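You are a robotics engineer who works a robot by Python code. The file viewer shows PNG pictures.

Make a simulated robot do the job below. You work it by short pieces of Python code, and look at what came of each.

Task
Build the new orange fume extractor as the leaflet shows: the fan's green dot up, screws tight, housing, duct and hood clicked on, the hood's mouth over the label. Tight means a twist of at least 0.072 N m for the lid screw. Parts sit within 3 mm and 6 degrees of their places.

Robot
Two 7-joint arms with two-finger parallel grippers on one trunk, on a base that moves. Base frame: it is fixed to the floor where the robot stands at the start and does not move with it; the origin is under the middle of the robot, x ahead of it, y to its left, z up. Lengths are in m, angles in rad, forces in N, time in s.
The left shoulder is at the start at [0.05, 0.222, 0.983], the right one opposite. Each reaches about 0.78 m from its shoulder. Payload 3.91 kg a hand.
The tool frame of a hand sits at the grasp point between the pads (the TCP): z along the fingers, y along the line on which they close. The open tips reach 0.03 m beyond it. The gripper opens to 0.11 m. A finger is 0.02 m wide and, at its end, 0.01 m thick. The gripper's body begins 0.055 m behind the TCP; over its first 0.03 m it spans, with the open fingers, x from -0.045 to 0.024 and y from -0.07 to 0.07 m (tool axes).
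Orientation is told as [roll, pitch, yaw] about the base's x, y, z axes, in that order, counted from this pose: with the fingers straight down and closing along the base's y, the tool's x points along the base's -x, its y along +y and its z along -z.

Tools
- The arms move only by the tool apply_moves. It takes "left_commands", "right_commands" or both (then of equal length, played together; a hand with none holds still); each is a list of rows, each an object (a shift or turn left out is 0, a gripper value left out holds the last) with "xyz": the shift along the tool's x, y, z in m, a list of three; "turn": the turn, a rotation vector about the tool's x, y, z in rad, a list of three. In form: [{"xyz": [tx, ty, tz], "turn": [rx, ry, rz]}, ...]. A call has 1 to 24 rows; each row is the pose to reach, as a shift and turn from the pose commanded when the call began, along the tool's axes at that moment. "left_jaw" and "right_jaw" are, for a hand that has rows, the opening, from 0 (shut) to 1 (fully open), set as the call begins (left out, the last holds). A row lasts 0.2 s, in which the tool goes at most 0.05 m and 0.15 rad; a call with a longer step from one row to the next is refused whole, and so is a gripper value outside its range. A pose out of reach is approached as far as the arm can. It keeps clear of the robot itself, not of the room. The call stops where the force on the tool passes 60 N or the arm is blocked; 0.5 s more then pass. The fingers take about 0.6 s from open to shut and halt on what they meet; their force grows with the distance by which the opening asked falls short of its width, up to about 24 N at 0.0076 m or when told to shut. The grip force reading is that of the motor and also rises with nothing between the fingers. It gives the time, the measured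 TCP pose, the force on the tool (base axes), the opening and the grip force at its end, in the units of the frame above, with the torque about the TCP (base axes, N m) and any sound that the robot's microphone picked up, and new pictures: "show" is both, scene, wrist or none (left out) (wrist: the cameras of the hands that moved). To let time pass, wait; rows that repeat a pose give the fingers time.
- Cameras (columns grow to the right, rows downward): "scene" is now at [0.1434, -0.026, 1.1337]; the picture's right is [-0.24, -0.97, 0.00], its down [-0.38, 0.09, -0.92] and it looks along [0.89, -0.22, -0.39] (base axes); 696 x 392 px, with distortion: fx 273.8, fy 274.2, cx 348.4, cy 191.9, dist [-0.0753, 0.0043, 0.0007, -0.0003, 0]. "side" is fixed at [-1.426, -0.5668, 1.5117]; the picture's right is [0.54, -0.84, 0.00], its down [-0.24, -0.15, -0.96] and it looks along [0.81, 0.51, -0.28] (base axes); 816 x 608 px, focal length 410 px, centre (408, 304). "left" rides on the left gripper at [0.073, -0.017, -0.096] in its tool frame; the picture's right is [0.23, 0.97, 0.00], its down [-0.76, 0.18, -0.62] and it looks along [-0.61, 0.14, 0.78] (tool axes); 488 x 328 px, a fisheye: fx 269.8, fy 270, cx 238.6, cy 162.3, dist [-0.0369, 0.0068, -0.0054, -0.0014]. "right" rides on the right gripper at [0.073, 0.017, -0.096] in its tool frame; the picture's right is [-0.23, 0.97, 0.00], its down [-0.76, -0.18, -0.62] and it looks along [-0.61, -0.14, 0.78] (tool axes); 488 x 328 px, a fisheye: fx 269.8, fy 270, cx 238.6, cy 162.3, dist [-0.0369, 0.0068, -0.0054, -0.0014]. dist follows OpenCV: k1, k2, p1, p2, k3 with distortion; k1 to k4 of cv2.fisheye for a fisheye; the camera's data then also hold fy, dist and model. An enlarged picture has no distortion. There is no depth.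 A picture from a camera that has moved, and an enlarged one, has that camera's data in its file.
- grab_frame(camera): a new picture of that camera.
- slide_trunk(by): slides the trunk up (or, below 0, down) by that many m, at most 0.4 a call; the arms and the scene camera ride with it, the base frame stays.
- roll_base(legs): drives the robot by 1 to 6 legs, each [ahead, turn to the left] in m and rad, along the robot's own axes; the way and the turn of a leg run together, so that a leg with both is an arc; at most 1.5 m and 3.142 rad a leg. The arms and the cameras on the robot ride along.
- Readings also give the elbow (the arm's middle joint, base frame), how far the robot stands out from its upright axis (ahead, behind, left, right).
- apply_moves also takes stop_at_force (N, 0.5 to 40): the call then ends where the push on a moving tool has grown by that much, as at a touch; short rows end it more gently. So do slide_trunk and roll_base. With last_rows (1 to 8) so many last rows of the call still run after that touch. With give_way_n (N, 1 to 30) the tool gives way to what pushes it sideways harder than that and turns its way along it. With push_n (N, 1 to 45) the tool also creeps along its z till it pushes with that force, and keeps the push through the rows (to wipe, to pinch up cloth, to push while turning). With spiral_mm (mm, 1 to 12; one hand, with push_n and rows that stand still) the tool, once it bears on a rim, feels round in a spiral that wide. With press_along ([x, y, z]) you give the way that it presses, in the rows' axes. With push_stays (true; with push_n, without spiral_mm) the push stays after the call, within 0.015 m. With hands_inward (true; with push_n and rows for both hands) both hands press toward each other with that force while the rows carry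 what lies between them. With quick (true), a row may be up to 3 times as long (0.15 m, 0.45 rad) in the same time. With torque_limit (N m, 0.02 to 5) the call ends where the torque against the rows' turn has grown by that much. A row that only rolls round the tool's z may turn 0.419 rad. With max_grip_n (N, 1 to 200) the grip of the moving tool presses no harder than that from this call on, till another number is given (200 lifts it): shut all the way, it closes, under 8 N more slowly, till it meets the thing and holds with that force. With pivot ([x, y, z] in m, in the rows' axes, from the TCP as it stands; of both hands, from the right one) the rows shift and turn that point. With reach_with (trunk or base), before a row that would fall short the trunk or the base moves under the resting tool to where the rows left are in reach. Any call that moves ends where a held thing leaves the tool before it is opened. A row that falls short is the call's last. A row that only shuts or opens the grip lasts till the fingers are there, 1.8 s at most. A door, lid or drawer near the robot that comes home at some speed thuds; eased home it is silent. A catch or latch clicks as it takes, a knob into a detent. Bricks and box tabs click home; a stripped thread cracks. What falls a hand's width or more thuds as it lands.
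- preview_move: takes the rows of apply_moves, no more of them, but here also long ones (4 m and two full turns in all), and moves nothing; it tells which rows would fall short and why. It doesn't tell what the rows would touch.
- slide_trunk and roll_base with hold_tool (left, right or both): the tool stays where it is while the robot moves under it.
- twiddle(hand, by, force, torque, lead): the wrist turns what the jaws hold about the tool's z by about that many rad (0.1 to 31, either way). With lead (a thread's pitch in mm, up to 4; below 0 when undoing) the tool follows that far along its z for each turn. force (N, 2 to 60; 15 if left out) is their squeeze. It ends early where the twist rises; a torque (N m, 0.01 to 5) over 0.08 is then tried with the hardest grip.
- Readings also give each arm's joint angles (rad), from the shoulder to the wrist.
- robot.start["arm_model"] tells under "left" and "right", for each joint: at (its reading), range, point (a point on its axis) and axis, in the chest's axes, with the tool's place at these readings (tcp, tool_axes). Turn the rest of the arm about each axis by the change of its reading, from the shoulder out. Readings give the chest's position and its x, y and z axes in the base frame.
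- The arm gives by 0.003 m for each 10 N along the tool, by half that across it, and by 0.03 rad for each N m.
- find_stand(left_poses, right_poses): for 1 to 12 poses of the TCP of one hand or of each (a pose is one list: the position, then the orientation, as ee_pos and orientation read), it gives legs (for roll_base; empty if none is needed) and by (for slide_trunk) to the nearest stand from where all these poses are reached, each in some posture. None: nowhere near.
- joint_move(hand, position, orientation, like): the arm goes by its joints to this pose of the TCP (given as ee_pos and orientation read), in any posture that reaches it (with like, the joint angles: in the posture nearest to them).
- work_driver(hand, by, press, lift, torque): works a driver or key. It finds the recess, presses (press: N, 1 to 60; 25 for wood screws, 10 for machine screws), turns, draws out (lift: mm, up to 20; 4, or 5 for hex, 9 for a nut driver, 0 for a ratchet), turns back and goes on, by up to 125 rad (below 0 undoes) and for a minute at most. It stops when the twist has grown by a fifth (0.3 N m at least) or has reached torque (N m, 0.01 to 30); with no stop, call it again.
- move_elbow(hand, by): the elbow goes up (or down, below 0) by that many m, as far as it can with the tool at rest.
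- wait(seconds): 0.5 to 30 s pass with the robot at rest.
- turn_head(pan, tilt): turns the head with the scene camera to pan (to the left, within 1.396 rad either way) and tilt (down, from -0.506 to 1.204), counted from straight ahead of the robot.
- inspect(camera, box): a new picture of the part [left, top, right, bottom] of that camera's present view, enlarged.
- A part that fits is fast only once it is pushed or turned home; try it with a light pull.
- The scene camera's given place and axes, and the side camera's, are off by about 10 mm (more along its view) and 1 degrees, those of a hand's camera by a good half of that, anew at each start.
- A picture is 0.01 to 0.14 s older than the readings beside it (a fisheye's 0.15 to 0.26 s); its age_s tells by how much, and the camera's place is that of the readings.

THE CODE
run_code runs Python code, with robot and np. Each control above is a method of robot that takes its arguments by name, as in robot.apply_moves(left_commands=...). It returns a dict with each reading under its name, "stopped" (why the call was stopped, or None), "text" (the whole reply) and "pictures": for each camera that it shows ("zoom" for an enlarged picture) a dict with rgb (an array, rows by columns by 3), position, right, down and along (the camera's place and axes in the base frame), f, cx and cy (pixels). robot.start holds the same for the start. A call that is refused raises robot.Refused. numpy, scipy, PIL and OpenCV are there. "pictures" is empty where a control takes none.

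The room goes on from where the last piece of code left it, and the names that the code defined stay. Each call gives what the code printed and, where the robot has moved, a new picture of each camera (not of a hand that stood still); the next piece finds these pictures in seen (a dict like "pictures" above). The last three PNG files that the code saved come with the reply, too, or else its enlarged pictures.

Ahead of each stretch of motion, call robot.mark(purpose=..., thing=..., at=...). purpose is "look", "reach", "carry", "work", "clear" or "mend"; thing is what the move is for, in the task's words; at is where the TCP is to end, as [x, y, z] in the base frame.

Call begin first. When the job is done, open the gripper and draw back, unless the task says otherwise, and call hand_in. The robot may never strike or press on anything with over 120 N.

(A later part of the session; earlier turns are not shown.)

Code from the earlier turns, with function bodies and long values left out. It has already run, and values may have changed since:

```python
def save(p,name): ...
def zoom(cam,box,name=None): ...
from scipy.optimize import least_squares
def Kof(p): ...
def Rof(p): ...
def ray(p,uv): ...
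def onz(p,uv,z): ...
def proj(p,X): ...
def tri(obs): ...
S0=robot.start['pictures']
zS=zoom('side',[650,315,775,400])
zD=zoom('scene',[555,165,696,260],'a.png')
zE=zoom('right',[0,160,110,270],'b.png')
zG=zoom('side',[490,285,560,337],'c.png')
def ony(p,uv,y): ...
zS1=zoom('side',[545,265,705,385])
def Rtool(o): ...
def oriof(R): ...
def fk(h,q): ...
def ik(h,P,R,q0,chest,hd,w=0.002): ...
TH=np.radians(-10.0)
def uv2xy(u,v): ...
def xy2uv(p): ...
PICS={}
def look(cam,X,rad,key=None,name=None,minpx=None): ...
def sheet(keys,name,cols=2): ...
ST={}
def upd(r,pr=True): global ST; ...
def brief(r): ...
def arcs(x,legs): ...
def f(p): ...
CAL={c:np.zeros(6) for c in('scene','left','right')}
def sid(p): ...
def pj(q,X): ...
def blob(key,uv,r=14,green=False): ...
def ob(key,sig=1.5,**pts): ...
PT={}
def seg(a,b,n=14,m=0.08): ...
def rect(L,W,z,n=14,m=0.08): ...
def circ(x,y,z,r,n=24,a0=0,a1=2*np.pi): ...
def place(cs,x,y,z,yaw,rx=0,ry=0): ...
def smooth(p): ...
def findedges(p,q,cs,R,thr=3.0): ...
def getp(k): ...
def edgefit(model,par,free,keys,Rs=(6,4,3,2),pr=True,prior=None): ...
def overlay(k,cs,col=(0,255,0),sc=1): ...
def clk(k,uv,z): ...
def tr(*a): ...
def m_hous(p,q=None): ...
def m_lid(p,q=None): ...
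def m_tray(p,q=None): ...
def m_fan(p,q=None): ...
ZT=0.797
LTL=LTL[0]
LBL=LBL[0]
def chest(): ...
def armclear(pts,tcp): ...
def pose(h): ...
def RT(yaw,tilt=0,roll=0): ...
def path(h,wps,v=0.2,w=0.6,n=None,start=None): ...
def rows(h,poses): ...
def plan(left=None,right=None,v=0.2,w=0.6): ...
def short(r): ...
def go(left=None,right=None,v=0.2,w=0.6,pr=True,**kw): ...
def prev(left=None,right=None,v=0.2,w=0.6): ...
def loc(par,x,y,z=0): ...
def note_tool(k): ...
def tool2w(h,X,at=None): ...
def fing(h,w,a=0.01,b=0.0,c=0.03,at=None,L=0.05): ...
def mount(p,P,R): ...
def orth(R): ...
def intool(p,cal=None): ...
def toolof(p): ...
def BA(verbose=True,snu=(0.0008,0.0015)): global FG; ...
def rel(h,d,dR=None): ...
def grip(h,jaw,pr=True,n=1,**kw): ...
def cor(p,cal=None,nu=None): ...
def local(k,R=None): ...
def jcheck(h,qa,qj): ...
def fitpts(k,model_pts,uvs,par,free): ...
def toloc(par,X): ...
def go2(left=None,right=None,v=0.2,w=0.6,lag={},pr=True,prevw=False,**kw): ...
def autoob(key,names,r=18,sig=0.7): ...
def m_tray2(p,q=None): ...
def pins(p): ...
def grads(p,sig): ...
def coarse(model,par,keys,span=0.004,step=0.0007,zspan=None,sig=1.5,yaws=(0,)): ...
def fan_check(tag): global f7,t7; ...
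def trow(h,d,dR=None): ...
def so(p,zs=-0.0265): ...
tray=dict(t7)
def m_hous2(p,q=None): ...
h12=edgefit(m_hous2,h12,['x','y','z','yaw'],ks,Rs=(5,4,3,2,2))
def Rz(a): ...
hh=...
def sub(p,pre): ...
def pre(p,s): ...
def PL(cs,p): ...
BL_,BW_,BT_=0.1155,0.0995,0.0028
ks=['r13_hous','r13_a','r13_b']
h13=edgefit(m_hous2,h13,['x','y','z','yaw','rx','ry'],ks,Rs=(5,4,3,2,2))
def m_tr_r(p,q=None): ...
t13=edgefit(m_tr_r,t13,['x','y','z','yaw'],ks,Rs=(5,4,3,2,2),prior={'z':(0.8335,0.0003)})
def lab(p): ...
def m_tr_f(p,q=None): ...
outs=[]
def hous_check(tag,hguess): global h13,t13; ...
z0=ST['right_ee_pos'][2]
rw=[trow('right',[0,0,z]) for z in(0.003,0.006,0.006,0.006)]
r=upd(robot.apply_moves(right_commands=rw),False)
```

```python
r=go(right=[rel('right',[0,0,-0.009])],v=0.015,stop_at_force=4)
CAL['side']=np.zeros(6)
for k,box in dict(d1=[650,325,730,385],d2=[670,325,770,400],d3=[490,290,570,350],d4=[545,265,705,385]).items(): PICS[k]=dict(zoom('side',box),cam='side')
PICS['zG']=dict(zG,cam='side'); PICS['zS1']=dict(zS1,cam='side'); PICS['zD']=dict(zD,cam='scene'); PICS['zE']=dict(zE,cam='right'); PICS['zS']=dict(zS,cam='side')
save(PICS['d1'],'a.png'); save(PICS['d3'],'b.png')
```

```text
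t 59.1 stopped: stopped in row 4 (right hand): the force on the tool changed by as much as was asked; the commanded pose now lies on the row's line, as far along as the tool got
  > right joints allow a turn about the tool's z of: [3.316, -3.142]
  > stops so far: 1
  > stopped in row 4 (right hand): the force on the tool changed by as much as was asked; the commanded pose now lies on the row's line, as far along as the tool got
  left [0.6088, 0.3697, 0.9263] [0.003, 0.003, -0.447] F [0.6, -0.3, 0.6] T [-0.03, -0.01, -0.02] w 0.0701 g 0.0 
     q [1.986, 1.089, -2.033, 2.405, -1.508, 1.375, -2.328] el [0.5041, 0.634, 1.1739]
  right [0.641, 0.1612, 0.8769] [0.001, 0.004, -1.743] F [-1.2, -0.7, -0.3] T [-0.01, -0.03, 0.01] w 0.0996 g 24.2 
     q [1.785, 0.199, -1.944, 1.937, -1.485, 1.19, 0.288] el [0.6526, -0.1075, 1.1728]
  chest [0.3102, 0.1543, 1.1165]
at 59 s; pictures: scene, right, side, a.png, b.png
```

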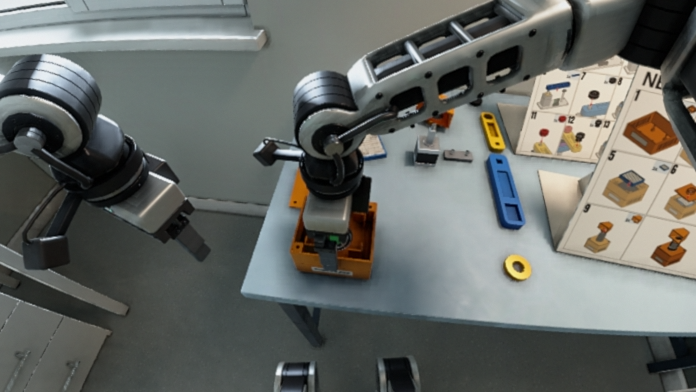

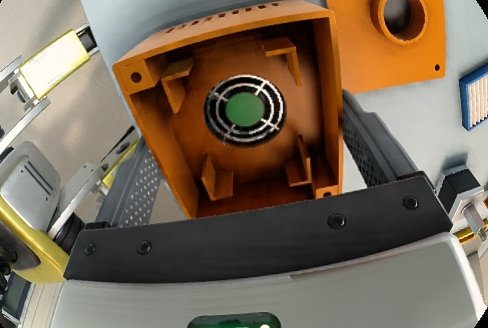

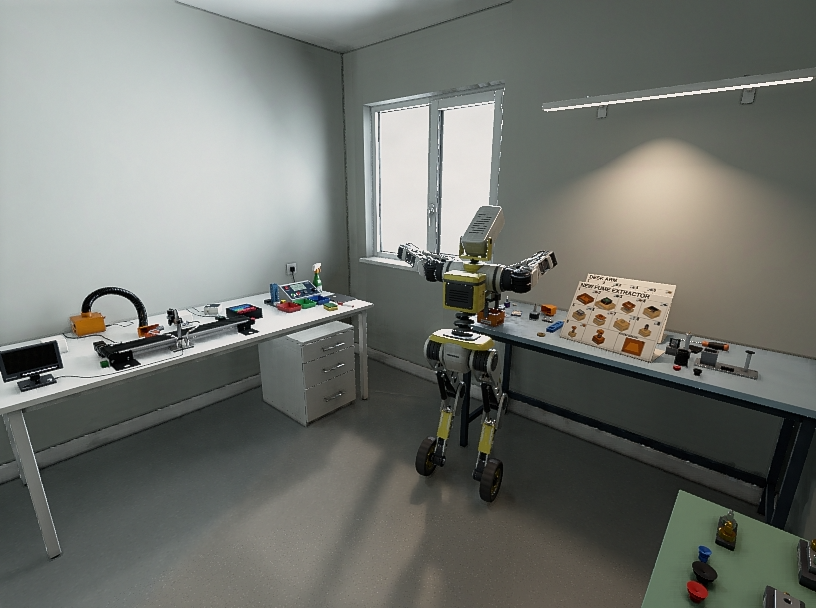

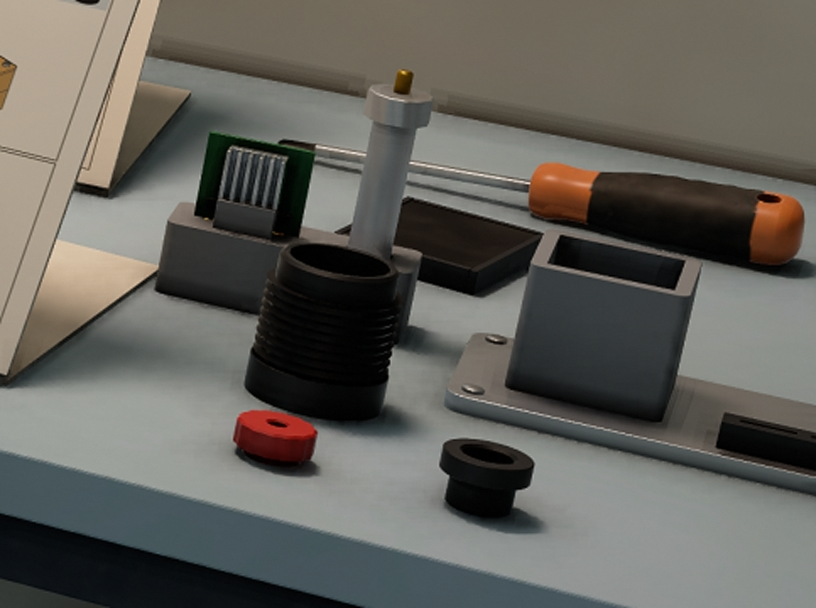

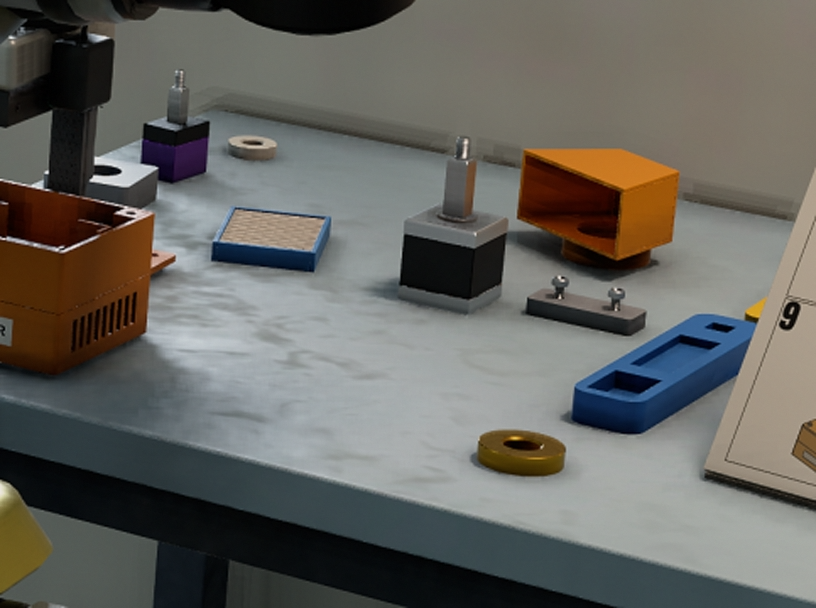

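```python
K=[('d3',PT['OFL'],(524,150)),('d3',PT['OFR'],(620,190)),('d3',PT['OBR'],(679,170)),('d3',PT['OBL'],(614,148)),('d3',PT['PFL'],(213,241)),('d3',PT['PFR'],(317,251)),('d3',PT['PBR'],(331,217)),('d3',PT['PBL'],(234,207)),('d3',PT['SC1'],(560,278)),('d3',PT['SC2'],(617,290))]
for nm,a,b,c in(('nut',(240,298),(312,131),(276,424)),('bush',(351,283),(237,142),(487,458)),('duct',(146,171),(325,217),(338,261))):
    X,e=tr(('zD',a),('zE',b)); print(nm,X,e); K.append(('d1',X,c))
def f(x): return np.r_[np.concatenate([(pj(cor(PICS[k],x),X)[0]-uv)/(3 if k=='d3' else 8) for k,X,uv in K]),x/([0.007,0.007,0.012]+[0.015]*3)]
s=least_squares(f,np.zeros(6),x_scale=0.001); CAL['side']=s.x; print(s.x*1000,s.fun.round(1))
DU=tr(('zD',(146,171)),('zE',(325,217)),('d1',(338,261))); print('duct top',DU,xy2uv(DU[0]))
X=clk('d1',[(478,272),(544,234),(404,197)],ZT+0.012); print('filter',X,xy2uv(X))
X=clk('d1',[(157,290),(410,335),(505,387),(662,422),(5,382),(160,267),(108,195)],ZT); print(X,xy2uv(X))
print('green table',clk(dict(S0['side'],cam='side'),[(680,490),(816,540)],0.8),clk(dict(S0['side'],cam='side'),[(680,490),(816,540)],0.7))
# guides
for k,hp in(('r12_a',h12),):
    pass
g1=tr(('r12_hous',(318,134)),('r7_hous',(345,112)),('s1_hous',(313,95))); print(g1,toloc(h12,g1[0]))
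def guides(p,gx=0.039,gy=0.029,zt=-0.008,lx=0.02,ly=0.012,zb=-0.032):
    cs=[]
    for a in(1,-1):
        for b in(1,-1):
            cs+=[seg((a*gx,b*gy,zt),(a*(gx-lx),b*gy,zt),8,0),seg((a*gx,b*gy,zt),(a*gx,b*(gy-ly),zt),6,0),seg((a*(gx-lx),b*gy,zt),(a*(gx-lx),b*gy,zb),6,0)]
    return PL(cs+[circ(0,0,zb,0.022)],p)
sheet([overlay('r12_hous',guides(h12),sc=2)],'a.png',1)
```

```text
nut [ 0.4662 -0.6966  0.8197] [0.0007664550922940811, 0.00076645509229418]
bush [ 0.4633 -0.7837  0.8181] [0.0014461636039546399, 0.0014461636039545642]
duct [ 0.5507 -0.7258  0.8571] [0.001448981200904189, 0.0014489812009040844]
[-2.638  -2.5891 -9.6955  8.1295 17.7518 -1.5455] [-0.4 -0.2  1.2 -0.2 -0.   0.3  1.8 -0.1 -0.2  0.1 -0.6  0.4 -0.3 -0.  -1.  -0.3 -0.1  0.2 -0.3  0.1 -3.6 -2.1  2.3  0.5  0.7  0.9 -0.4 -0.4 -0.8  0.5  1.2
 -0.1]
duct top (array([ 0.549 , -0.7229,  0.8592]), [0.0015249261851425654, 0.0016572845018242922, 0.0011869532162990361]) [ 0.1559 -1.0224]
filter [[ 0.723  -0.7883  0.809 ]
 [ 0.7943 -0.8168  0.809 ]
 [ 0.8153 -0.764   0.809 ]] [[ 0.3386 -1.0566]
 [ 0.4138 -1.0722]
 [ 0.4252 -1.0166]]
[[ 0.6559 -0.6676  0.797 ]
 [ 0.6562 -0.7625  0.797 ]
 [ 0.6112 -0.7945  0.797 ]
 [ 0.6033 -0.8483  0.797 ]
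 [ 0.5026 -0.613   0.797 ]
 [ 0.6883 -0.6686  0.797 ]
 [ 0.7801 -0.6469  0.797 ]] [[ 0.2516 -0.9493]
 [ 0.2684 -1.0427]
 [ 0.2296 -1.0821]
 [ 0.2312 -1.1364]
 [ 0.0911 -0.9222]
 [ 0.2837 -0.9447]
 [ 0.3703 -0.9074]]
green table [[-0.355  -0.7041  0.8   ]
 [-0.3797 -0.9481  0.8   ]] [[-0.2044 -0.7229  0.7   ]
 [-0.2326 -1.0009  0.7   ]]
(array([0.7284, 0.0051, 0.8263]), [0.00217717543961312, 0.002354638864535597, 0.0023516210691376964]) [-0.0399  0.0294 -0.0112]
at 59 s; pictures: a.png
```

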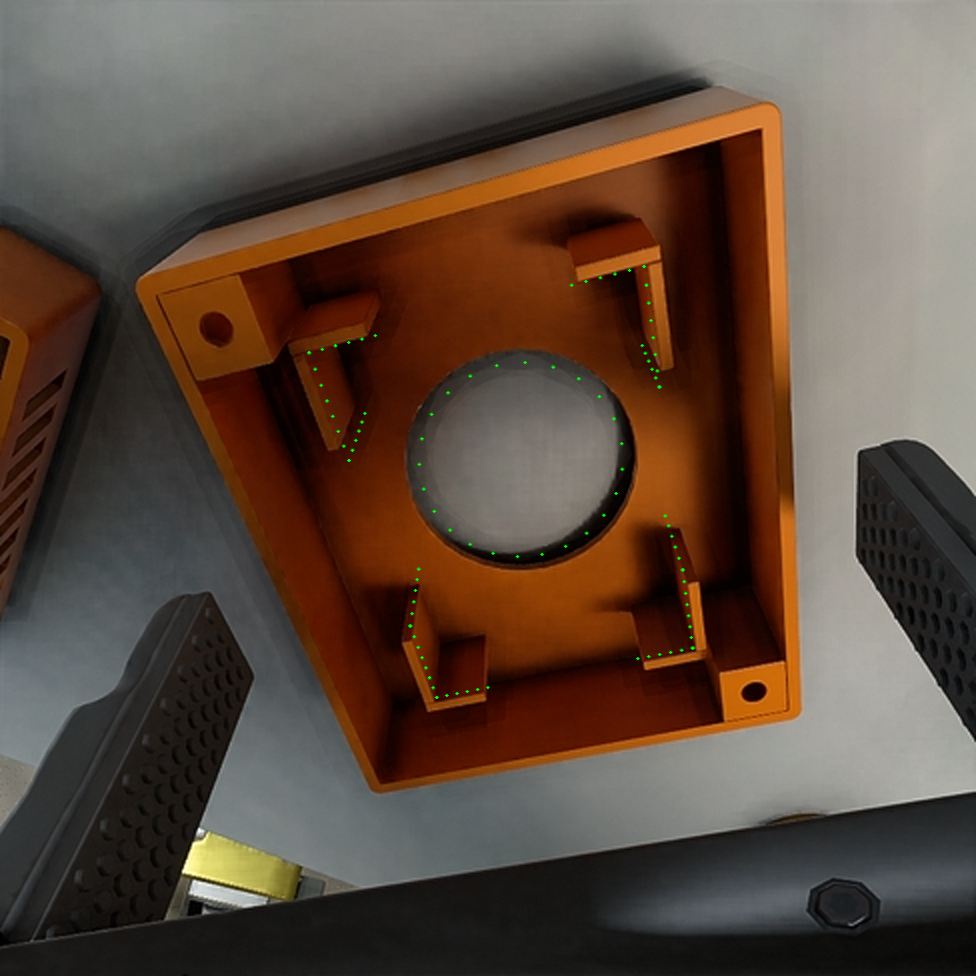

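```python
LBR=np.array([0.5026,-0.613,0.80]); dv=LBR-LBL; dv[2]=0
LEAF=np.array([LBL+a*(LTL-LBL)+b*dv for a in np.linspace(0,1,15) for b in np.linspace(0,1,22)])
LEAF=np.vstack([LEAF,LEAF+[0.26,-0.015,0]])
box=dict(h13,rx=0,ry=0)
robot.mark(purpose='clear',thing='housing',at=[0.60,-0.05,1.03])
grip('right',1.0,pr=False)
Pr=pose('right')[0]
go2(right=[(Pr+[0,0,0.05],None),([0.625,0.08,0.985],RT(-2.1)),([0.60,-0.05,1.03],RT(-2.6))],left=[([0.60,0.35,1.04],RT(0.5))],left_jaw=0.62)
look('scene',loc(box,0,0,-0.015),0.085,'s16'); ks=['s16']
box=coarse(m_hous2,box,ks,zspan=0.0001); box=edgefit(m_hous2,box,['x','y','yaw'],ks,Rs=(4,3,2))
save(overlay('s16',m_hous2(box)),'a.png')
ch,hd=chest(); x0=np.array([ch[0],ch[1],hd])
legs=[[-0.12*np.radians(100),TH-np.pi/2-hd],[0.75,0.0],[0.152*np.radians(98),np.radians(98)]]
def drive_clear(legs):
    ch,hd=chest(); x=np.array([ch[0],ch[1],hd]); best=9
    A={h:fk(h,ST[h+'_joint angles']) for h in('left','right')}
    for s,t in legs:
        for a in np.linspace(0,1,12):
            y=arcs(x,[[s*a,t*a]]); Rc=Rz(y[2]); c=np.r_[y[:2],ch[2]]
            for h,(p,r,pts) in A.items(): best=min(best,armclear(pts@Rc.T+c,Rc@(p+0.03*r[:,2])+c))
        x=arcs(x,[[s,t]]); print(x,xy2uv(x[:2]),round(best,3))
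drive_clear(legs)
```

```text
t 62.3 stopped: None
  > left joints allow a turn about the tool's z of: [1.571, -4.538]
  > right joints allow a turn about the tool's z of: [2.443, -3.84]
  > stops so far: 1
  left [0.6007, 0.3489, 1.04] [-0.002, -0.006, 0.5] F [0.5, 0.1, -0.9] T [0.01, -0.01, 0.01] w 0.0679 g 0.1 
     q [2.271, 1.012, -1.855, 2.342, -1.096, 1.555, -1.372] el [0.4967, 0.6169, 1.2266]
  right [0.5992, -0.05, 1.0291] [-0.003, 0.002, -2.6] F [-0.2, -0.1, -0.1] T [-0.01, 0.02, -0.01] w 0.1098 g 0.0 
     q [2.25, 1.063, -1.869, 2.365, -1.133, 1.557, 0.71] el [0.4919, -0.3199, 1.2154]
  chest [0.3104, 0.1545, 1.1168]
{'x': 0.6425, 'y': 0.1614, 'z': 0.8683, 'yaw': -1.7392, 'L': 0.1153, 'W': 0.0993, 't': 0.0028, 'hx': 0.0479, 'hy': 0.0399, 'hr': 0.0025, 'rx': 0.0, 'ry': 0.0} n 247 med 0.27
[ 0.1921  0.2951 -1.7453] [-0.3724 -0.0818] 0.21
[ 0.0618 -0.4435 -1.7453] [-0.3724 -0.8318] 0.21
[ 0.2062 -0.6218 -0.0349] [-0.1992 -0.9823] 0.124
at 62 s; pictures: scene, right, left, side, a.png
```

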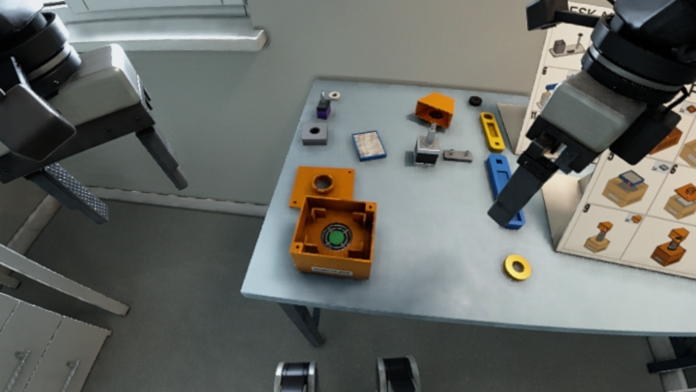

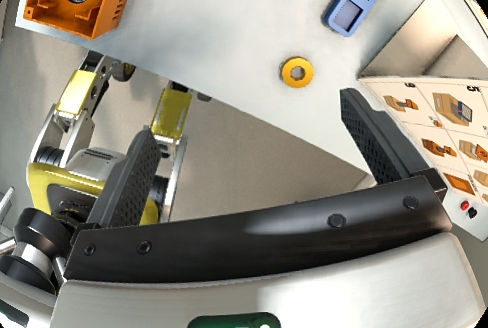

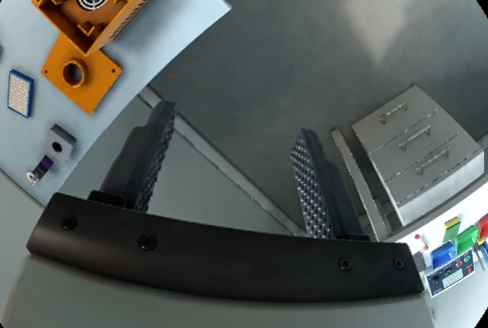

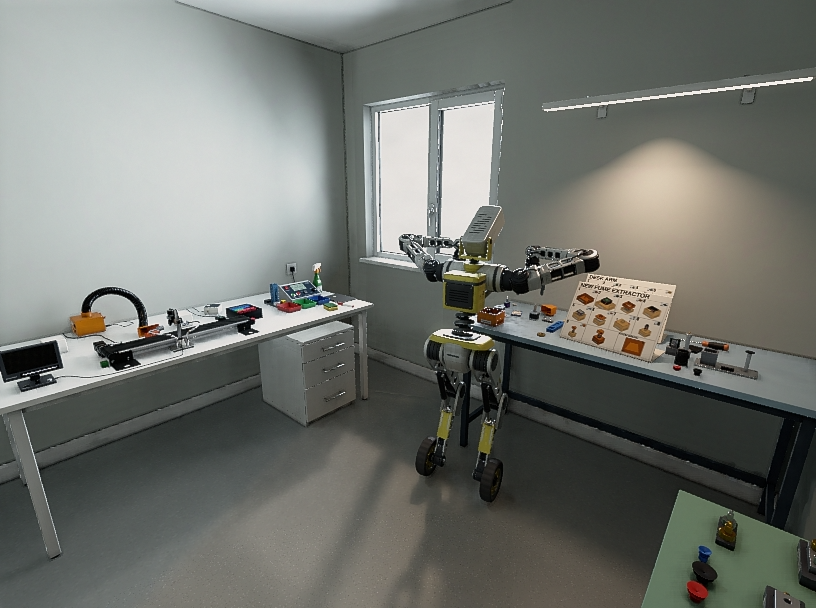

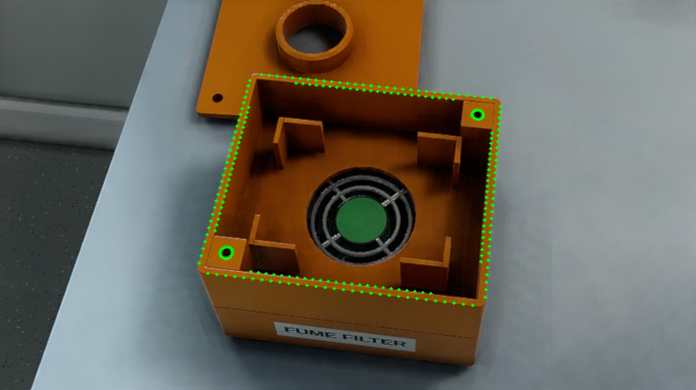

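```python
robot.mark(purpose='reach',thing='black filter and duct',at=[0.77,-0.776,0.83])
r=upd(robot.roll_base(legs=[[float(a),float(b)] for a,b in legs]),False); short(r); print(ST['robot x, y, heading'],chest())
look('scene',[0.77,-0.776,0.805],0.07,'s17_f'); look('scene',[0.549,-0.723,0.83],0.06,'s17_d'); look('scene',[0.75,-0.8,0.83],0.2,'s17_all')
sheet(['s17_f','s17_d','s17_all'],'a.png')
```

```text
t 76.9 stopped: stopped in leg 3: the robot was blocked (the scanner: something stands in an arm's way); the commanded pose is now the measured one
  > stops so far: 2
  > stopped in leg 3: the robot was blocked (the scanner: something stands in an arm's way); the commanded pose is now the measured one
  left [0.439, -0.6764, 1.0369] [0.001, -0.003, -0.405] F [-0.8, -0.2, -0.1] T [0.0, 0.02, 0.01] w 0.0679 g 0.0 
     q [2.269, 1.014, -1.855, 2.344, -1.098, 1.555, -1.374] el [0.5882, -0.428, 1.227]
  right [0.1259, -0.9253, 1.0305] [0.0, 0.002, 2.784] F [0.4, -0.1, -0.7] T [0.02, 0.03, 0.0] w 0.1098 g 0.0 
     q [2.248, 1.061, -1.866, 2.363, -1.133, 1.56, 0.71] el [-0.1515, -1.0057, 1.2106]
  chest [0.1077, -0.5712, 1.1183]
[0.1075, -0.5717, -0.896] (array([ 0.1077, -0.5712,  1.1183]), np.float64(-0.8977108312013959))
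at 77 s; pictures: scene, right, left, side, a.png
```

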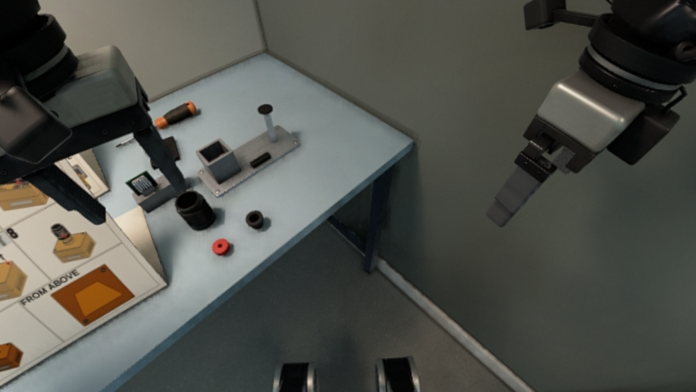

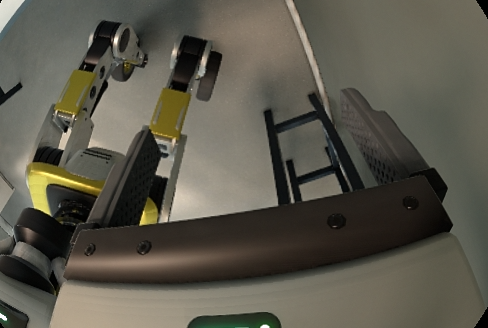

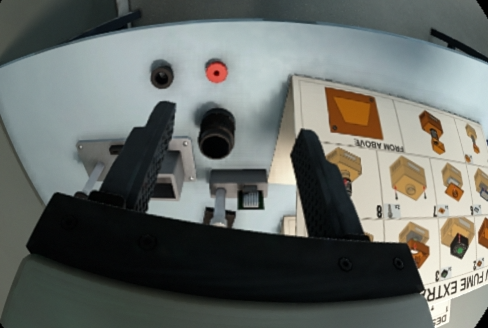

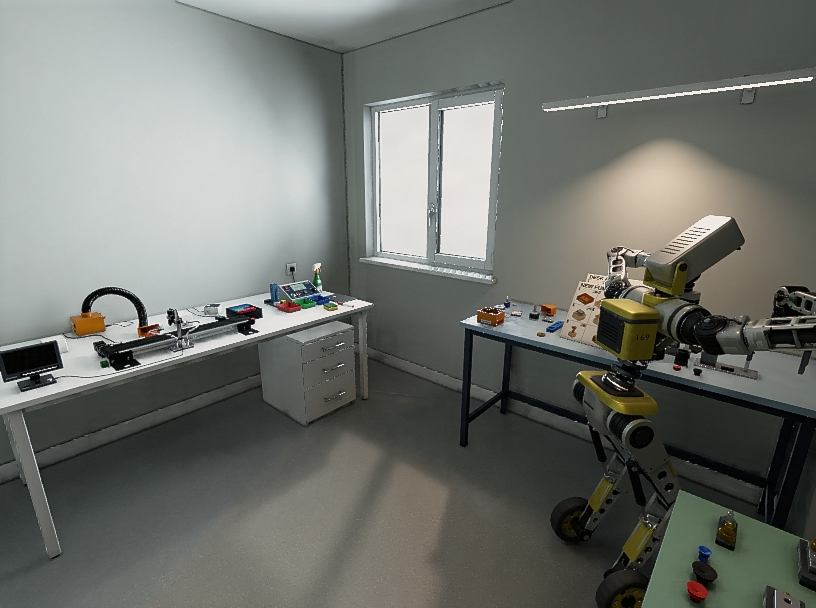

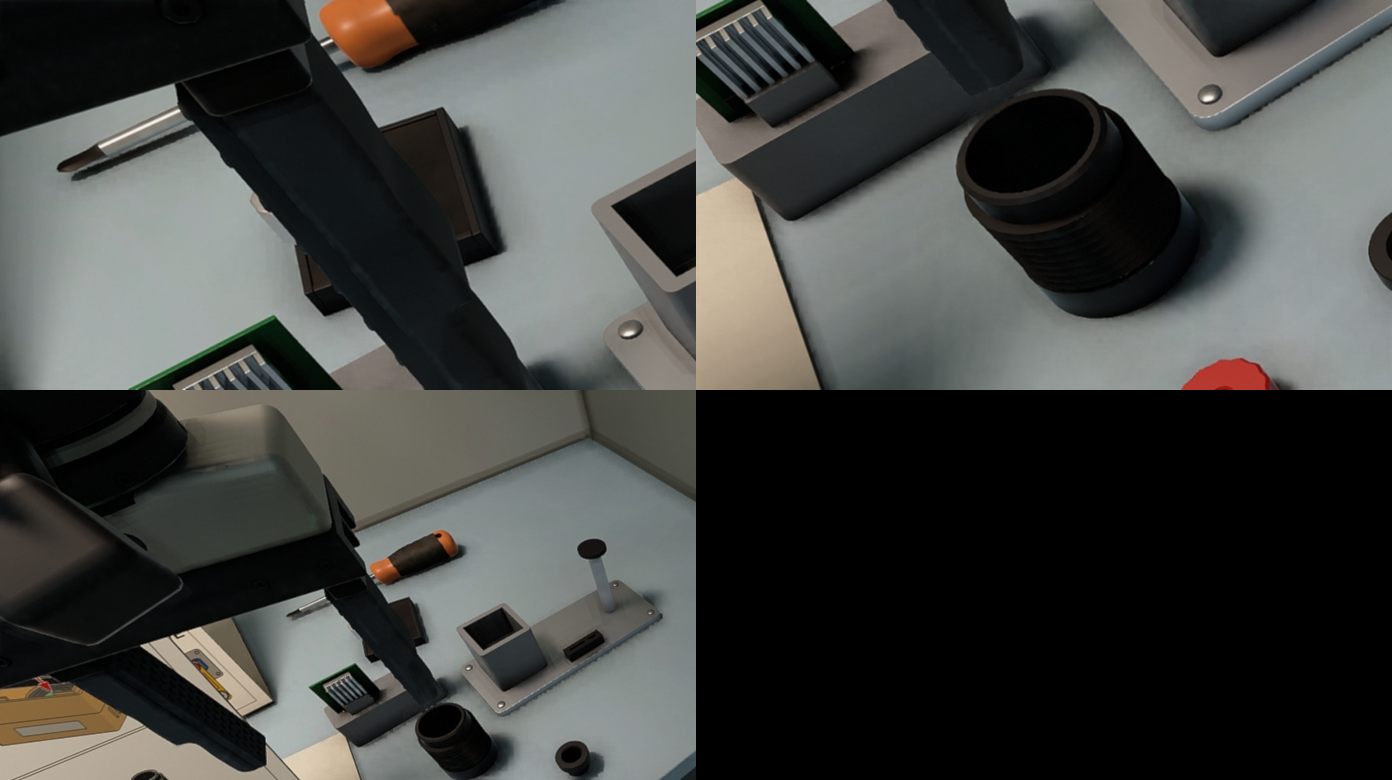

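```python
PICS['s17']=dict(robot.grab_frame(camera='scene')['pictures']['scene'],cam='scene')
X=clk('s17',[(414,143),(266,53),(167,286),(60,392)],ZT); print(X,xy2uv(X))
X=clk('s17',[(381,272),(520,392)],0); print('wall foot',X,xy2uv(X))
for h in('left','right'): print(h,xy2uv(ST[h+'_elbow']),xy2uv(ST[h+'_ee_pos']))
print('robot',xy2uv(chest()[0]))
look('left',[0.549,-0.723,0.83],0.055,'l17_d'); look('left',[0.72,-0.76,0.83],0.09,'l17_f')
sheet(['l17_d','l17_f'],'a.png')
print('filter',clk('s17_f',[(442,108),(482,229),(306,293)],ZT+0.012))
print('duct',tr(('s17_d',(335,144)),('zD',(146,171)),('d1',(338,261))))
```

```text
[[ 0.3331 -1.1293  0.797 ]
 [ 0.9244 -1.2332  0.797 ]
 [ 0.4958 -0.6107  0.797 ]
 [ 0.4916 -0.4194  0.797 ]] [[ 0.0138 -1.46  ]
 [ 0.6142 -1.4597]
 [ 0.0841 -0.9211]
 [ 0.0467 -0.7334]]
wall foot [[ 0.3341 -1.131   0.    ]
 [-0.355  -1.0321  0.    ]] [[ 0.0151 -1.4616]
 [-0.6807 -1.4838]]
left [ 0.1433 -0.7251] [ 0.0395 -0.9957]
right [-0.4849 -1.4225] [-0.2256 -1.2952]
robot [-0.305  -0.9496]
filter [[ 0.793  -0.8165  0.809 ]
 [ 0.7226 -0.7879  0.809 ]
 [ 0.7442 -0.7342  0.809 ]]
duct (array([ 0.5509, -0.7233,  0.8589]), [0.0003110079467783742, 0.000720515731357284, 0.0008721421067302318])
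at 77 s; pictures: a.png
```

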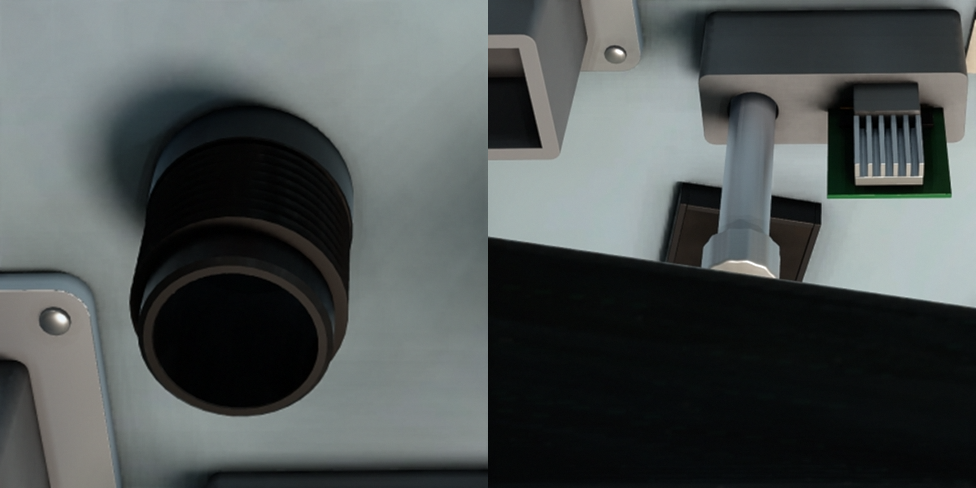

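```python
def sil(x,y,z0,z1,r,q,n=10):
    d=np.array([x,y])-q['position'][:2]; D=np.linalg.norm(d); a=np.arctan2(d[1],d[0]); b=np.arccos(r/D)
    return [seg((x+r*np.cos(a+np.pi+s*b),y+r*np.sin(a+np.pi+s*b),z0),(x+r*np.cos(a+np.pi+s*b),y+r*np.sin(a+np.pi+s*b),z1),n,0.05) for s in(1,-1)]
def near(x,y,z,r,q,half=1.3,n=16):
    d=q['position'][:2]-np.array([x,y]); a=np.arctan2(d[1],d[0]); return circ(x,y,z,r,n,a-half,a+half)
def m_duct(p,q):
    x,y,z=p['x'],p['y'],p['z']
    return [circ(x,y,z,p['ri'],36),circ(x,y,z,p['ro'],36),near(x,y,z-p['H'],p['rb'],q)]
du=dict(x=0.5505,y=-0.7233,z=0.8589,yaw=0,ri=0.0165,ro=0.0185,H=0.0615,rb=0.0235)
X=tr(('s17_d',(335,144)),('l17_d',(235,339))); print(X); du.update(zip('xyz',X[0]))
du=edgefit(m_duct,du,['x','y','z','ri','ro','H','rb'],['s17_d','l17_d'],Rs=(8,6,4,3,2))
sheet([overlay('s17_d',lambda q:m_duct(du,q)),overlay('l17_d',lambda q:m_duct(du,q))],'a.png')
ch,hd=chest()
def r2w(x,y,z): return Rz(hd)@np.array([x,y,0])+np.r_[ch[:2],z]
def simpath(h,wps,v=0.2,w=0.6,ch=None,hd=None,q=None,start=None,pr=True):
    if ch is None: ch,hd=chest()
    q=np.array(ST[h+'_joint angles']) if q is None else q; out=[]
    for P,R in path(h,wps,v,w,start=start):
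        q,e,pts=ik(h,P,R,q,ch,hd); out.append((e,*xy2uv(pts[3]),pts[3][2],armclear(pts,P),q[6]))
    if pr: print(np.array(out).round(3))
    return q
yr=oriof(pose('right')[1])[2]
RW=[(r2w(0.31,-0.06,1.09),RT(yr-0.3))]
simpath('right',RW)
Pd=np.array([du['x'],du['y'],0.852]); yD=TH+np.pi/2
LW=[(Pd+[-0.03,-0.005,0.13],RT(yD-0.3)),(Pd+[0,0,0.055],RT(yD))]
simpath('left',LW)
```

```text
(array([ 0.545 , -0.7233,  0.8648]), [0.0006262460114115384, 0.0006262460114113545])
{'x': 0.5461, 'y': -0.7234, 'z': 0.8644, 'yaw': 0.0, 'ri': 0.0178, 'ro': 0.0178, 'H': 0.063, 'rb': 0.0228} n 118 med 0.58
[[ 0.    -0.459 -1.422  1.231  0.517  0.807]
 [ 0.    -0.425 -1.415  1.253  0.49   0.93 ]
 [ 0.    -0.391 -1.403  1.273  0.461  1.045]
 [ 0.    -0.361 -1.388  1.289  0.435  1.134]
 [ 0.    -0.341 -1.375  1.299  0.416  1.192]]
[[ 0.     0.144 -0.731  1.228  0.171 -1.308]
 [ 0.     0.144 -0.735  1.23   0.171 -1.237]
 [ 0.     0.144 -0.74   1.232  0.17  -1.159]
 [ 0.     0.145 -0.744  1.234  0.169 -1.074]
 [ 0.     0.145 -0.747  1.235  0.167 -0.986]
 [ 0.     0.145 -0.75   1.236  0.164 -0.894]
 [ 0.     0.146 -0.752  1.236  0.161 -0.8  ]
 [ 0.     0.146 -0.753  1.236  0.156 -0.704]
 [ 0.     0.147 -0.754  1.235  0.151 -0.609]
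 [ 0.     0.148 -0.754  1.233  0.145 -0.515]
 [ 0.     0.148 -0.754  1.231  0.138 -0.422]
 [ 0.     0.149 -0.753  1.229  0.132 -0.332]
 [ 0.     0.15  -0.752  1.226  0.125 -0.245]
 [ 0.     0.151 -0.751  1.224  0.119 -0.163]
 [ 0.     0.152 -0.75   1.219  0.112 -0.086]
 [ 0.     0.155 -0.75   1.211  0.104 -0.015]
 [ 0.     0.158 -0.751  1.202  0.098  0.048]
 [ 0.     0.161 -0.752  1.194  0.095  0.1  ]]
at 77 s; pictures: a.png
```

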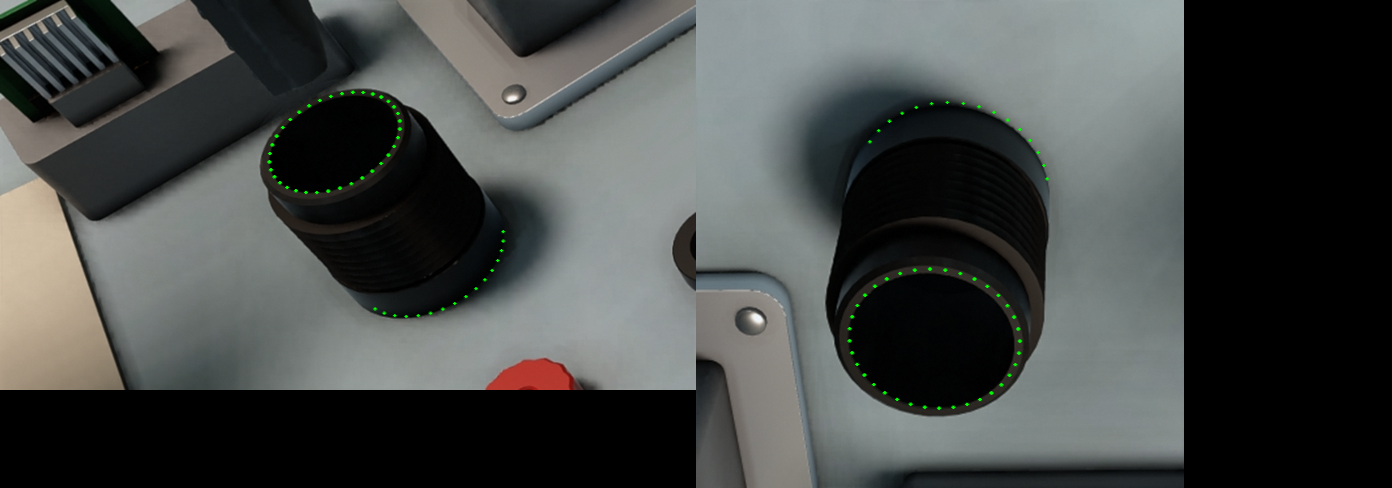

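```python
LTR=tr(('zS1',(650,165)),('zS2',(552,55))); print(LTR,xy2uv(LTR[0]),LEAF[14*22+21])
du.update(x=0.5500,y=-0.7233,z=0.860,ri=0.017,ro=0.0197,H=0.0625)
Pd=np.array([du['x'],du['y'],0.852])
LW=[(Pd+[-0.03,-0.005,0.13],RT(yD-0.3)),(Pd+[0,0,0.06],RT(yD))]
if np.linalg.norm(LTR[0]-LEAF[14*22+21])<0.02:
    robot.mark(purpose='reach',thing='duct',at=Pd.tolist())
    go(left=LW,right=RW,w=0.7)
    look('left',[du['x'],du['y'],0.835],0.045,'l18_d'); look('scene',[0.77,-0.776,0.805],0.07,'s18_f'); look('scene',[0.549,-0.723,0.85],0.08,'s18_d')
    sheet([overlay('l18_d',lambda q:m_duct(du,q)),'s18_f','s18_d'],'a.png')
```

```text
(array([ 0.6356, -0.655 ,  1.0637]), [0.0001208811292290703, 0.00012088112922891283]) [ 0.2294 -0.9405] [ 0.6381 -0.6518  1.061 ]
t 80.4 stopped: None
  > left joints allow a turn about the tool's z of: [2.967, -2.967]
  > right joints allow a turn about the tool's z of: [2.443, -4.363]
  > stops so far: 2
  left [0.5507, -0.7227, 0.9143] [-0.003, 0.003, 1.394] F [-0.6, 0.6, -0.8] T [-0.03, 0.01, -0.03] w 0.0679 g 0.1 
     q [2.019, 0.995, -2.175, 2.018, -1.445, 1.269, 0.082] el [0.6036, -0.4503, 1.1849]
  right [0.2547, -0.8505, 1.0883] [0.0, 0.001, 2.482] F [0.4, 0.5, 0.3] T [0.0, -0.02, -0.02] w 0.1098 g 0.1 
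     q [2.3, 0.476, -1.759, 2.018, -0.918, 1.459, 1.201] el [-0.0021, -0.9854, 1.2981]
  chest [0.1066, -0.5717, 1.1194]
at 80 s; pictures: scene, right, left, side, a.png
```

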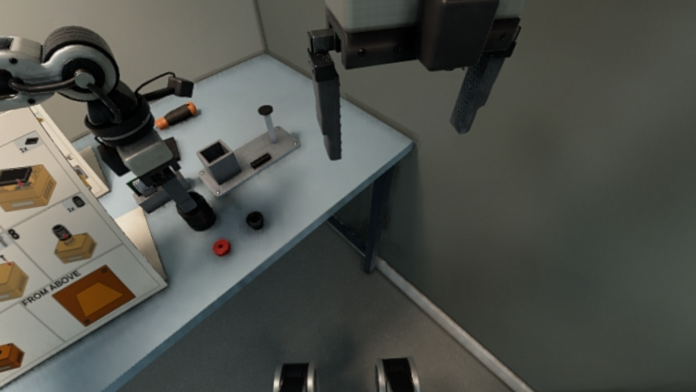

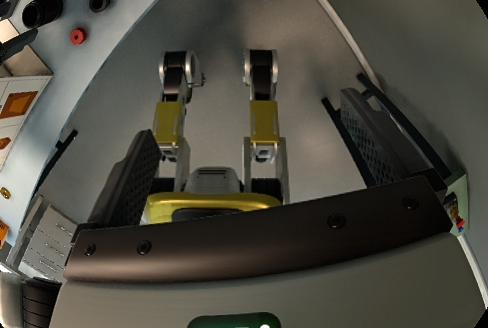

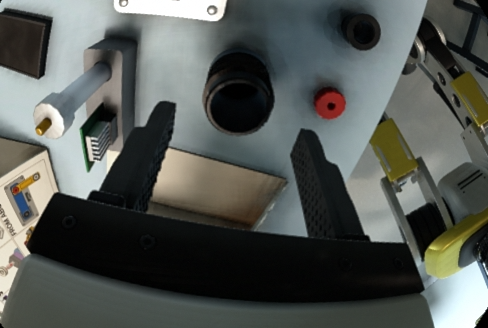

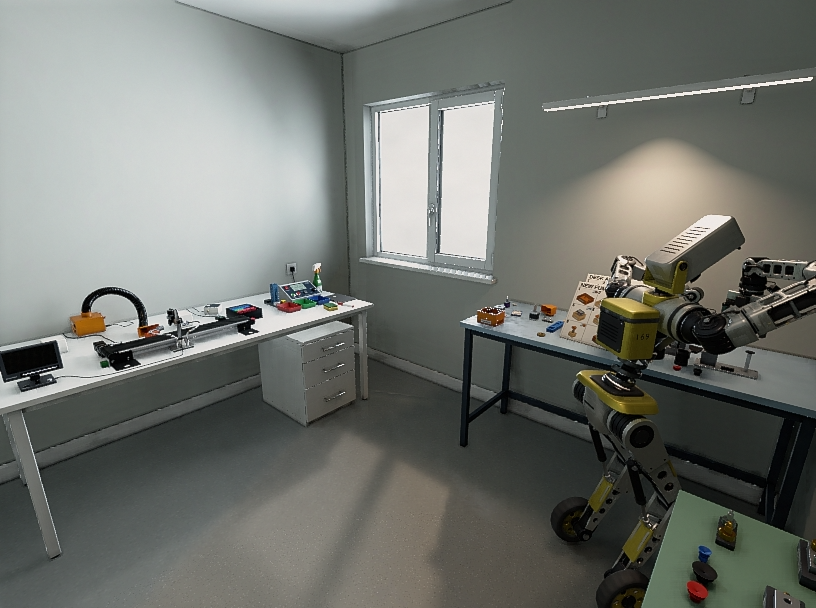

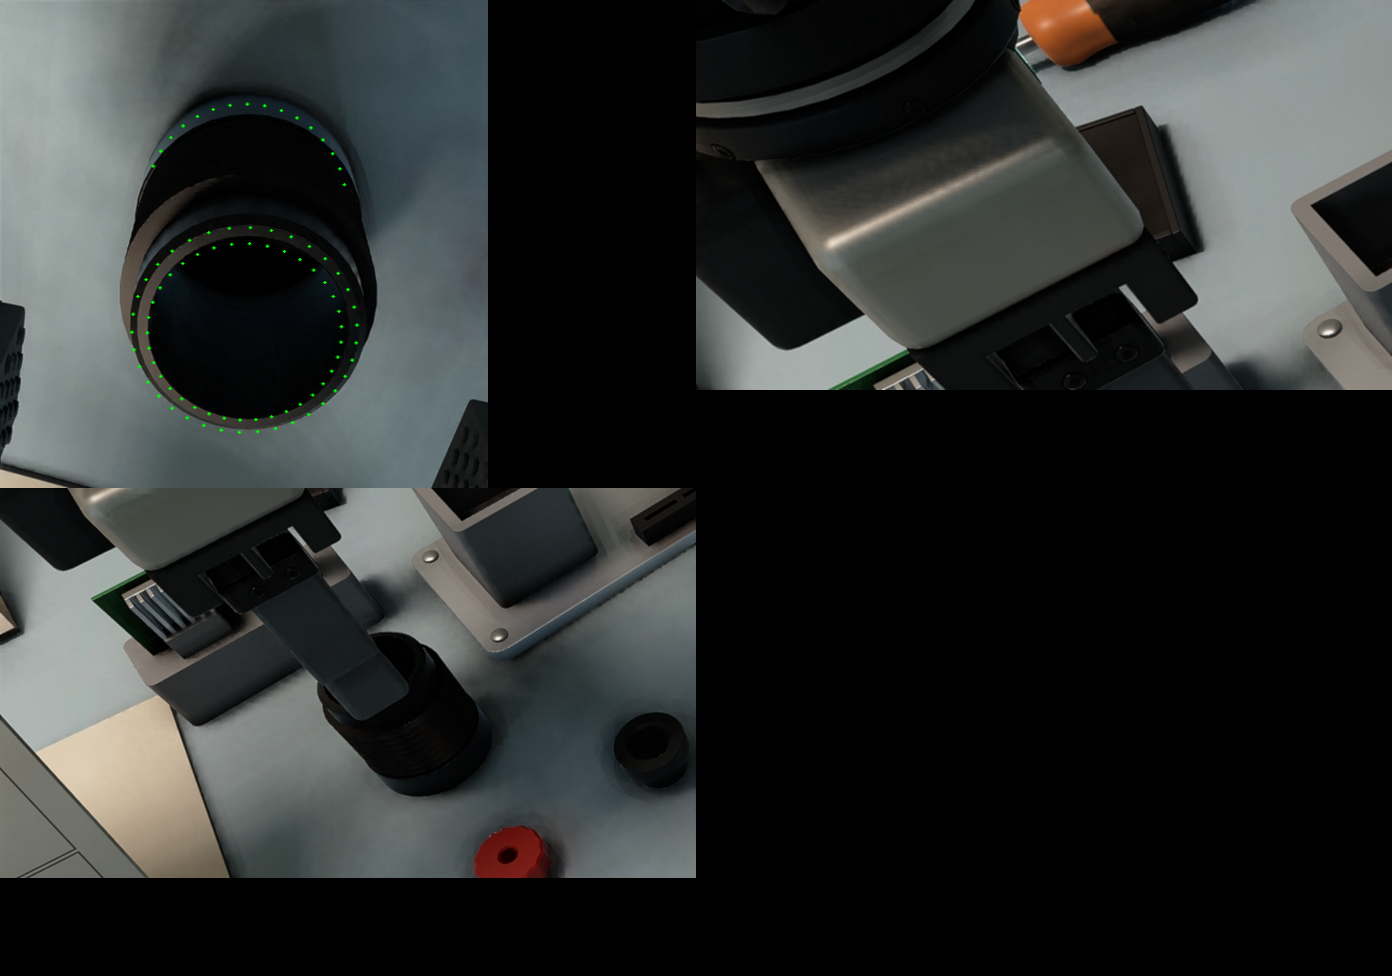

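```python
look('left',[0.77,-0.776,0.805],0.06,'l18_f'); look('left',[0.66,-0.75,0.87],0.07,'l18_c')
X=tr(('s17_d',(335,144)),('l17_d',(235,339)),('l18_d',(251,329))); print(X); du.update(zip('xyz',X[0])); du.update(ri=0.0175,ro=0.0191,H=du['z']-0.7975,rb=0.023)
du=edgefit(m_duct,du,['x','y','z','ri','ro','H','rb'],['s17_d','l17_d','l18_d'],Rs=(5,4,3,2))
d18=edgefit(m_duct,du,['x','y','z'],['l18_d'],Rs=(4,3,2))
Pt,Rt=toolof('l18_d'); print(Pt,oriof(Rt))
sheet([overlay('l18_d',lambda q:m_duct(d18,q)),overlay('l17_d',lambda q:m_duct(du,q)),'l18_f','l18_c'],'a.png')
```

```text
(array([ 0.5489, -0.7244,  0.8599]), [0.001129438779058009, 0.0007259160822030909, 0.0004301199113503737])
{'x': 0.5494, 'y': -0.7245, 'z': 0.8608, 'yaw': 0.0, 'ri': 0.0174, 'ro': 0.0193, 'H': 0.0621, 'rb': 0.0237} n 204 med 0.53
{'x': 0.5494, 'y': -0.7245, 'z': 0.8608, 'yaw': 0.0, 'ri': 0.0174, 'ro': 0.0193, 'H': 0.0621, 'rb': 0.0237} n 88 med 0.19
[ 0.5501 -0.7226  0.9126] [0.0001 0.0045 1.3957]
at 80 s; pictures: a.png
```

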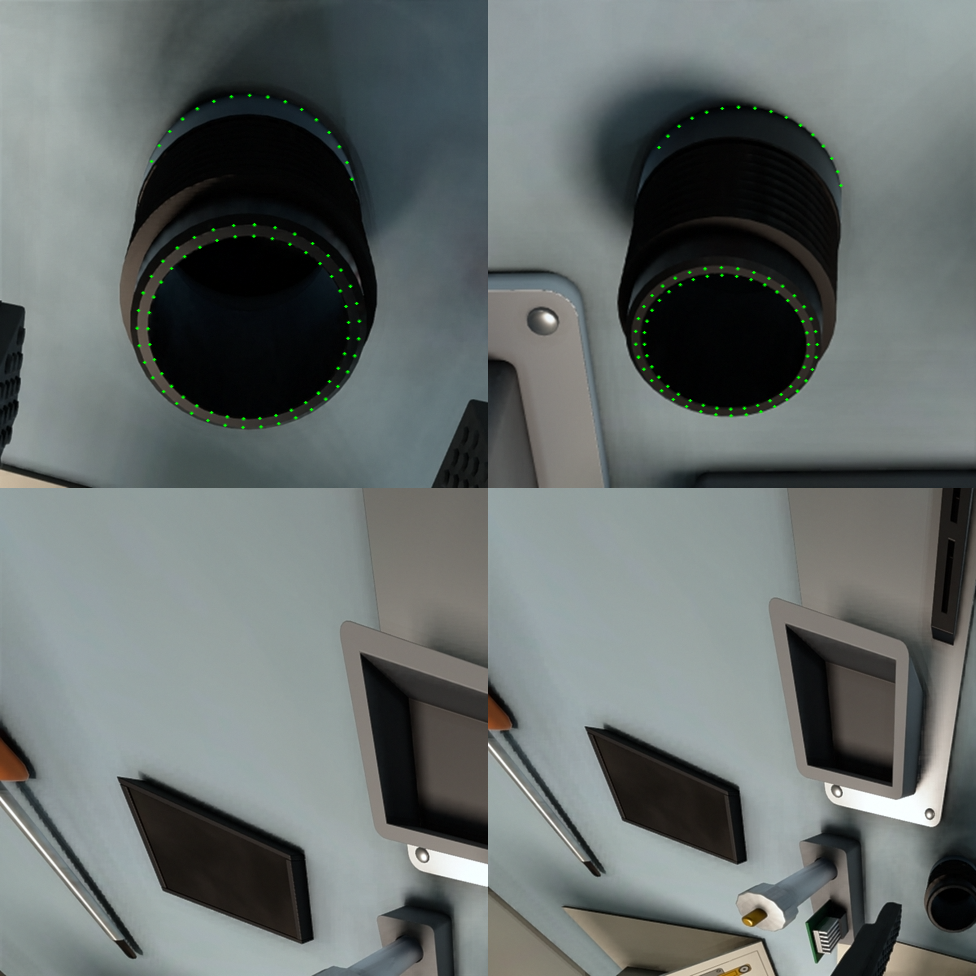

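```python
go(left=[rel('left',[d18['x']-Pt[0],d18['y']-Pt[1],-0.02]),rel('left',[d18['x']-Pt[0],d18['y']-Pt[1],0.853-Pt[2]])],v=0.08,pr=False)
print(ST['stopped'],ST['left_ee_pos'],ST['left_ft_force'])
grip('left',0.0)
if 0.04<ST['left_grip_width']<0.05:
    robot.mark(purpose='carry',thing='duct',at=r2w(0.27,0.21,1.0).tolist())
    go(left=[rel('left',[-0.008,0.002,0.05]),(r2w(0.27,0.21,1.0),RT(yD-0.6))],v=0.18)
    look('left',tool2w('left',[0,0,0.015]),0.04,'l19_d')
c=[tr(('l18_f',(118,288)),('s17_f',(442,108)),('d1',(544,234))),tr(('l18_f',(291,366)),('s17_f',(482,229)),('d1',(478,272))),tr(('l18_f',(302,455)),('s17_f',(306,293))),tr(('l18_f',(163,402)),('d1',(404,197)))]
for x in c: print(x)
print('column',tr(('l18_c',(258,432)),('d1',(404,71))))
def m_flt(p,q=None): return PL(rect(p['L'],p['W'],0,n=24,m=0.05),p)
C=np.array([x[0] for x in c]); flt=dict(zip('xyz',C.mean(0))); d=C[0]-C[1]+C[3]-C[2]; flt.update(yaw=np.arctan2(d[1],d[0]),L=0.077,W=0.057,rx=0,ry=0); print(flt)
sheet([overlay('l18_f',m_flt(flt)),'l19_d'],'a.png')
```

```text
None [0.5497, -0.7239, 0.853] [-0.4, 0.0, -0.7]
t 82.9 stopped: None
  > left joints allow a turn about the tool's z of: [2.967, -2.793]
  > stops so far: 2
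  left [0.5492, -0.7242, 0.8533] [-0.003, 0.003, 1.394] F [-0.5, -0.4, 0.0] T [-0.03, 0.0, -0.01] w 0.046 g 23.8 
     q [1.833, 0.976, -2.154, 1.984, -1.581, 1.176, 0.119] el [0.6079, -0.4647, 1.1569]
  right [0.2547, -0.8505, 1.0883] [-0.003, -0.001, 2.485] F [-0.9, 0.2, 0.7] T [0.02, -0.01, 0.03] w 0.1098 g 0.0 
     q [2.302, 0.476, -1.758, 2.016, -0.916, 1.461, 1.199] el [-0.0014, -0.9852, 1.2962]
  chest [0.1066, -0.5721, 1.1183]
t 85.0 stopped: None
  > left joints allow a turn about the tool's z of: [2.793, -3.316]
  > stops so far: 2
  left [0.4405, -0.6507, 1.0041] [0.006, -0.002, 0.801] F [-0.2, 0.4, 0.7] T [-0.02, 0.02, 0.01] w 0.046 g 24.4 
     q [2.217, 1.117, -1.918, 2.459, -1.206, 1.518, -0.162] el [0.5882, -0.4038, 1.2017]
  right [0.2548, -0.8506, 1.0881] [-0.003, -0.001, 2.485] F [-0.2, -0.9, 0.0] T [0.03, 0.02, 0.02] w 0.1098 g 0.1 
     q [2.302, 0.476, -1.759, 2.018, -0.916, 1.461, 1.199] el [-0.0014, -0.9852, 1.2962]
  chest [0.1068, -0.5721, 1.1186]
(array([ 0.7894, -0.8159,  0.8107]), [0.0004812306598031801, 0.0006130655788969702, 0.0003656210381313795])
(array([ 0.7173, -0.7871,  0.8115]), [0.000801070671310611, 0.0012081975420428158, 0.0008728499714875833])
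(array([ 0.739 , -0.734 ,  0.8121]), [0.0006550168465110346, 0.0006550168465108915])
(array([ 0.8109, -0.7634,  0.8105]), [0.0002698982477663298, 0.00026989824776624694])
column (array([ 0.6514, -0.7412,  0.9162]), [0.0008276115686854459, 0.0008276115686854171])
{'x': np.float64(0.7641471892010828), 'y': np.float64(-0.7750806364320145), 'z': np.float64(0.8112197164342784), 'yaw': np.float64(-0.3836806943837882), 'L': 0.077, 'W': 0.057, 'rx': 0, 'ry': 0}
at 85 s; pictures: scene, left, side, a.png
```

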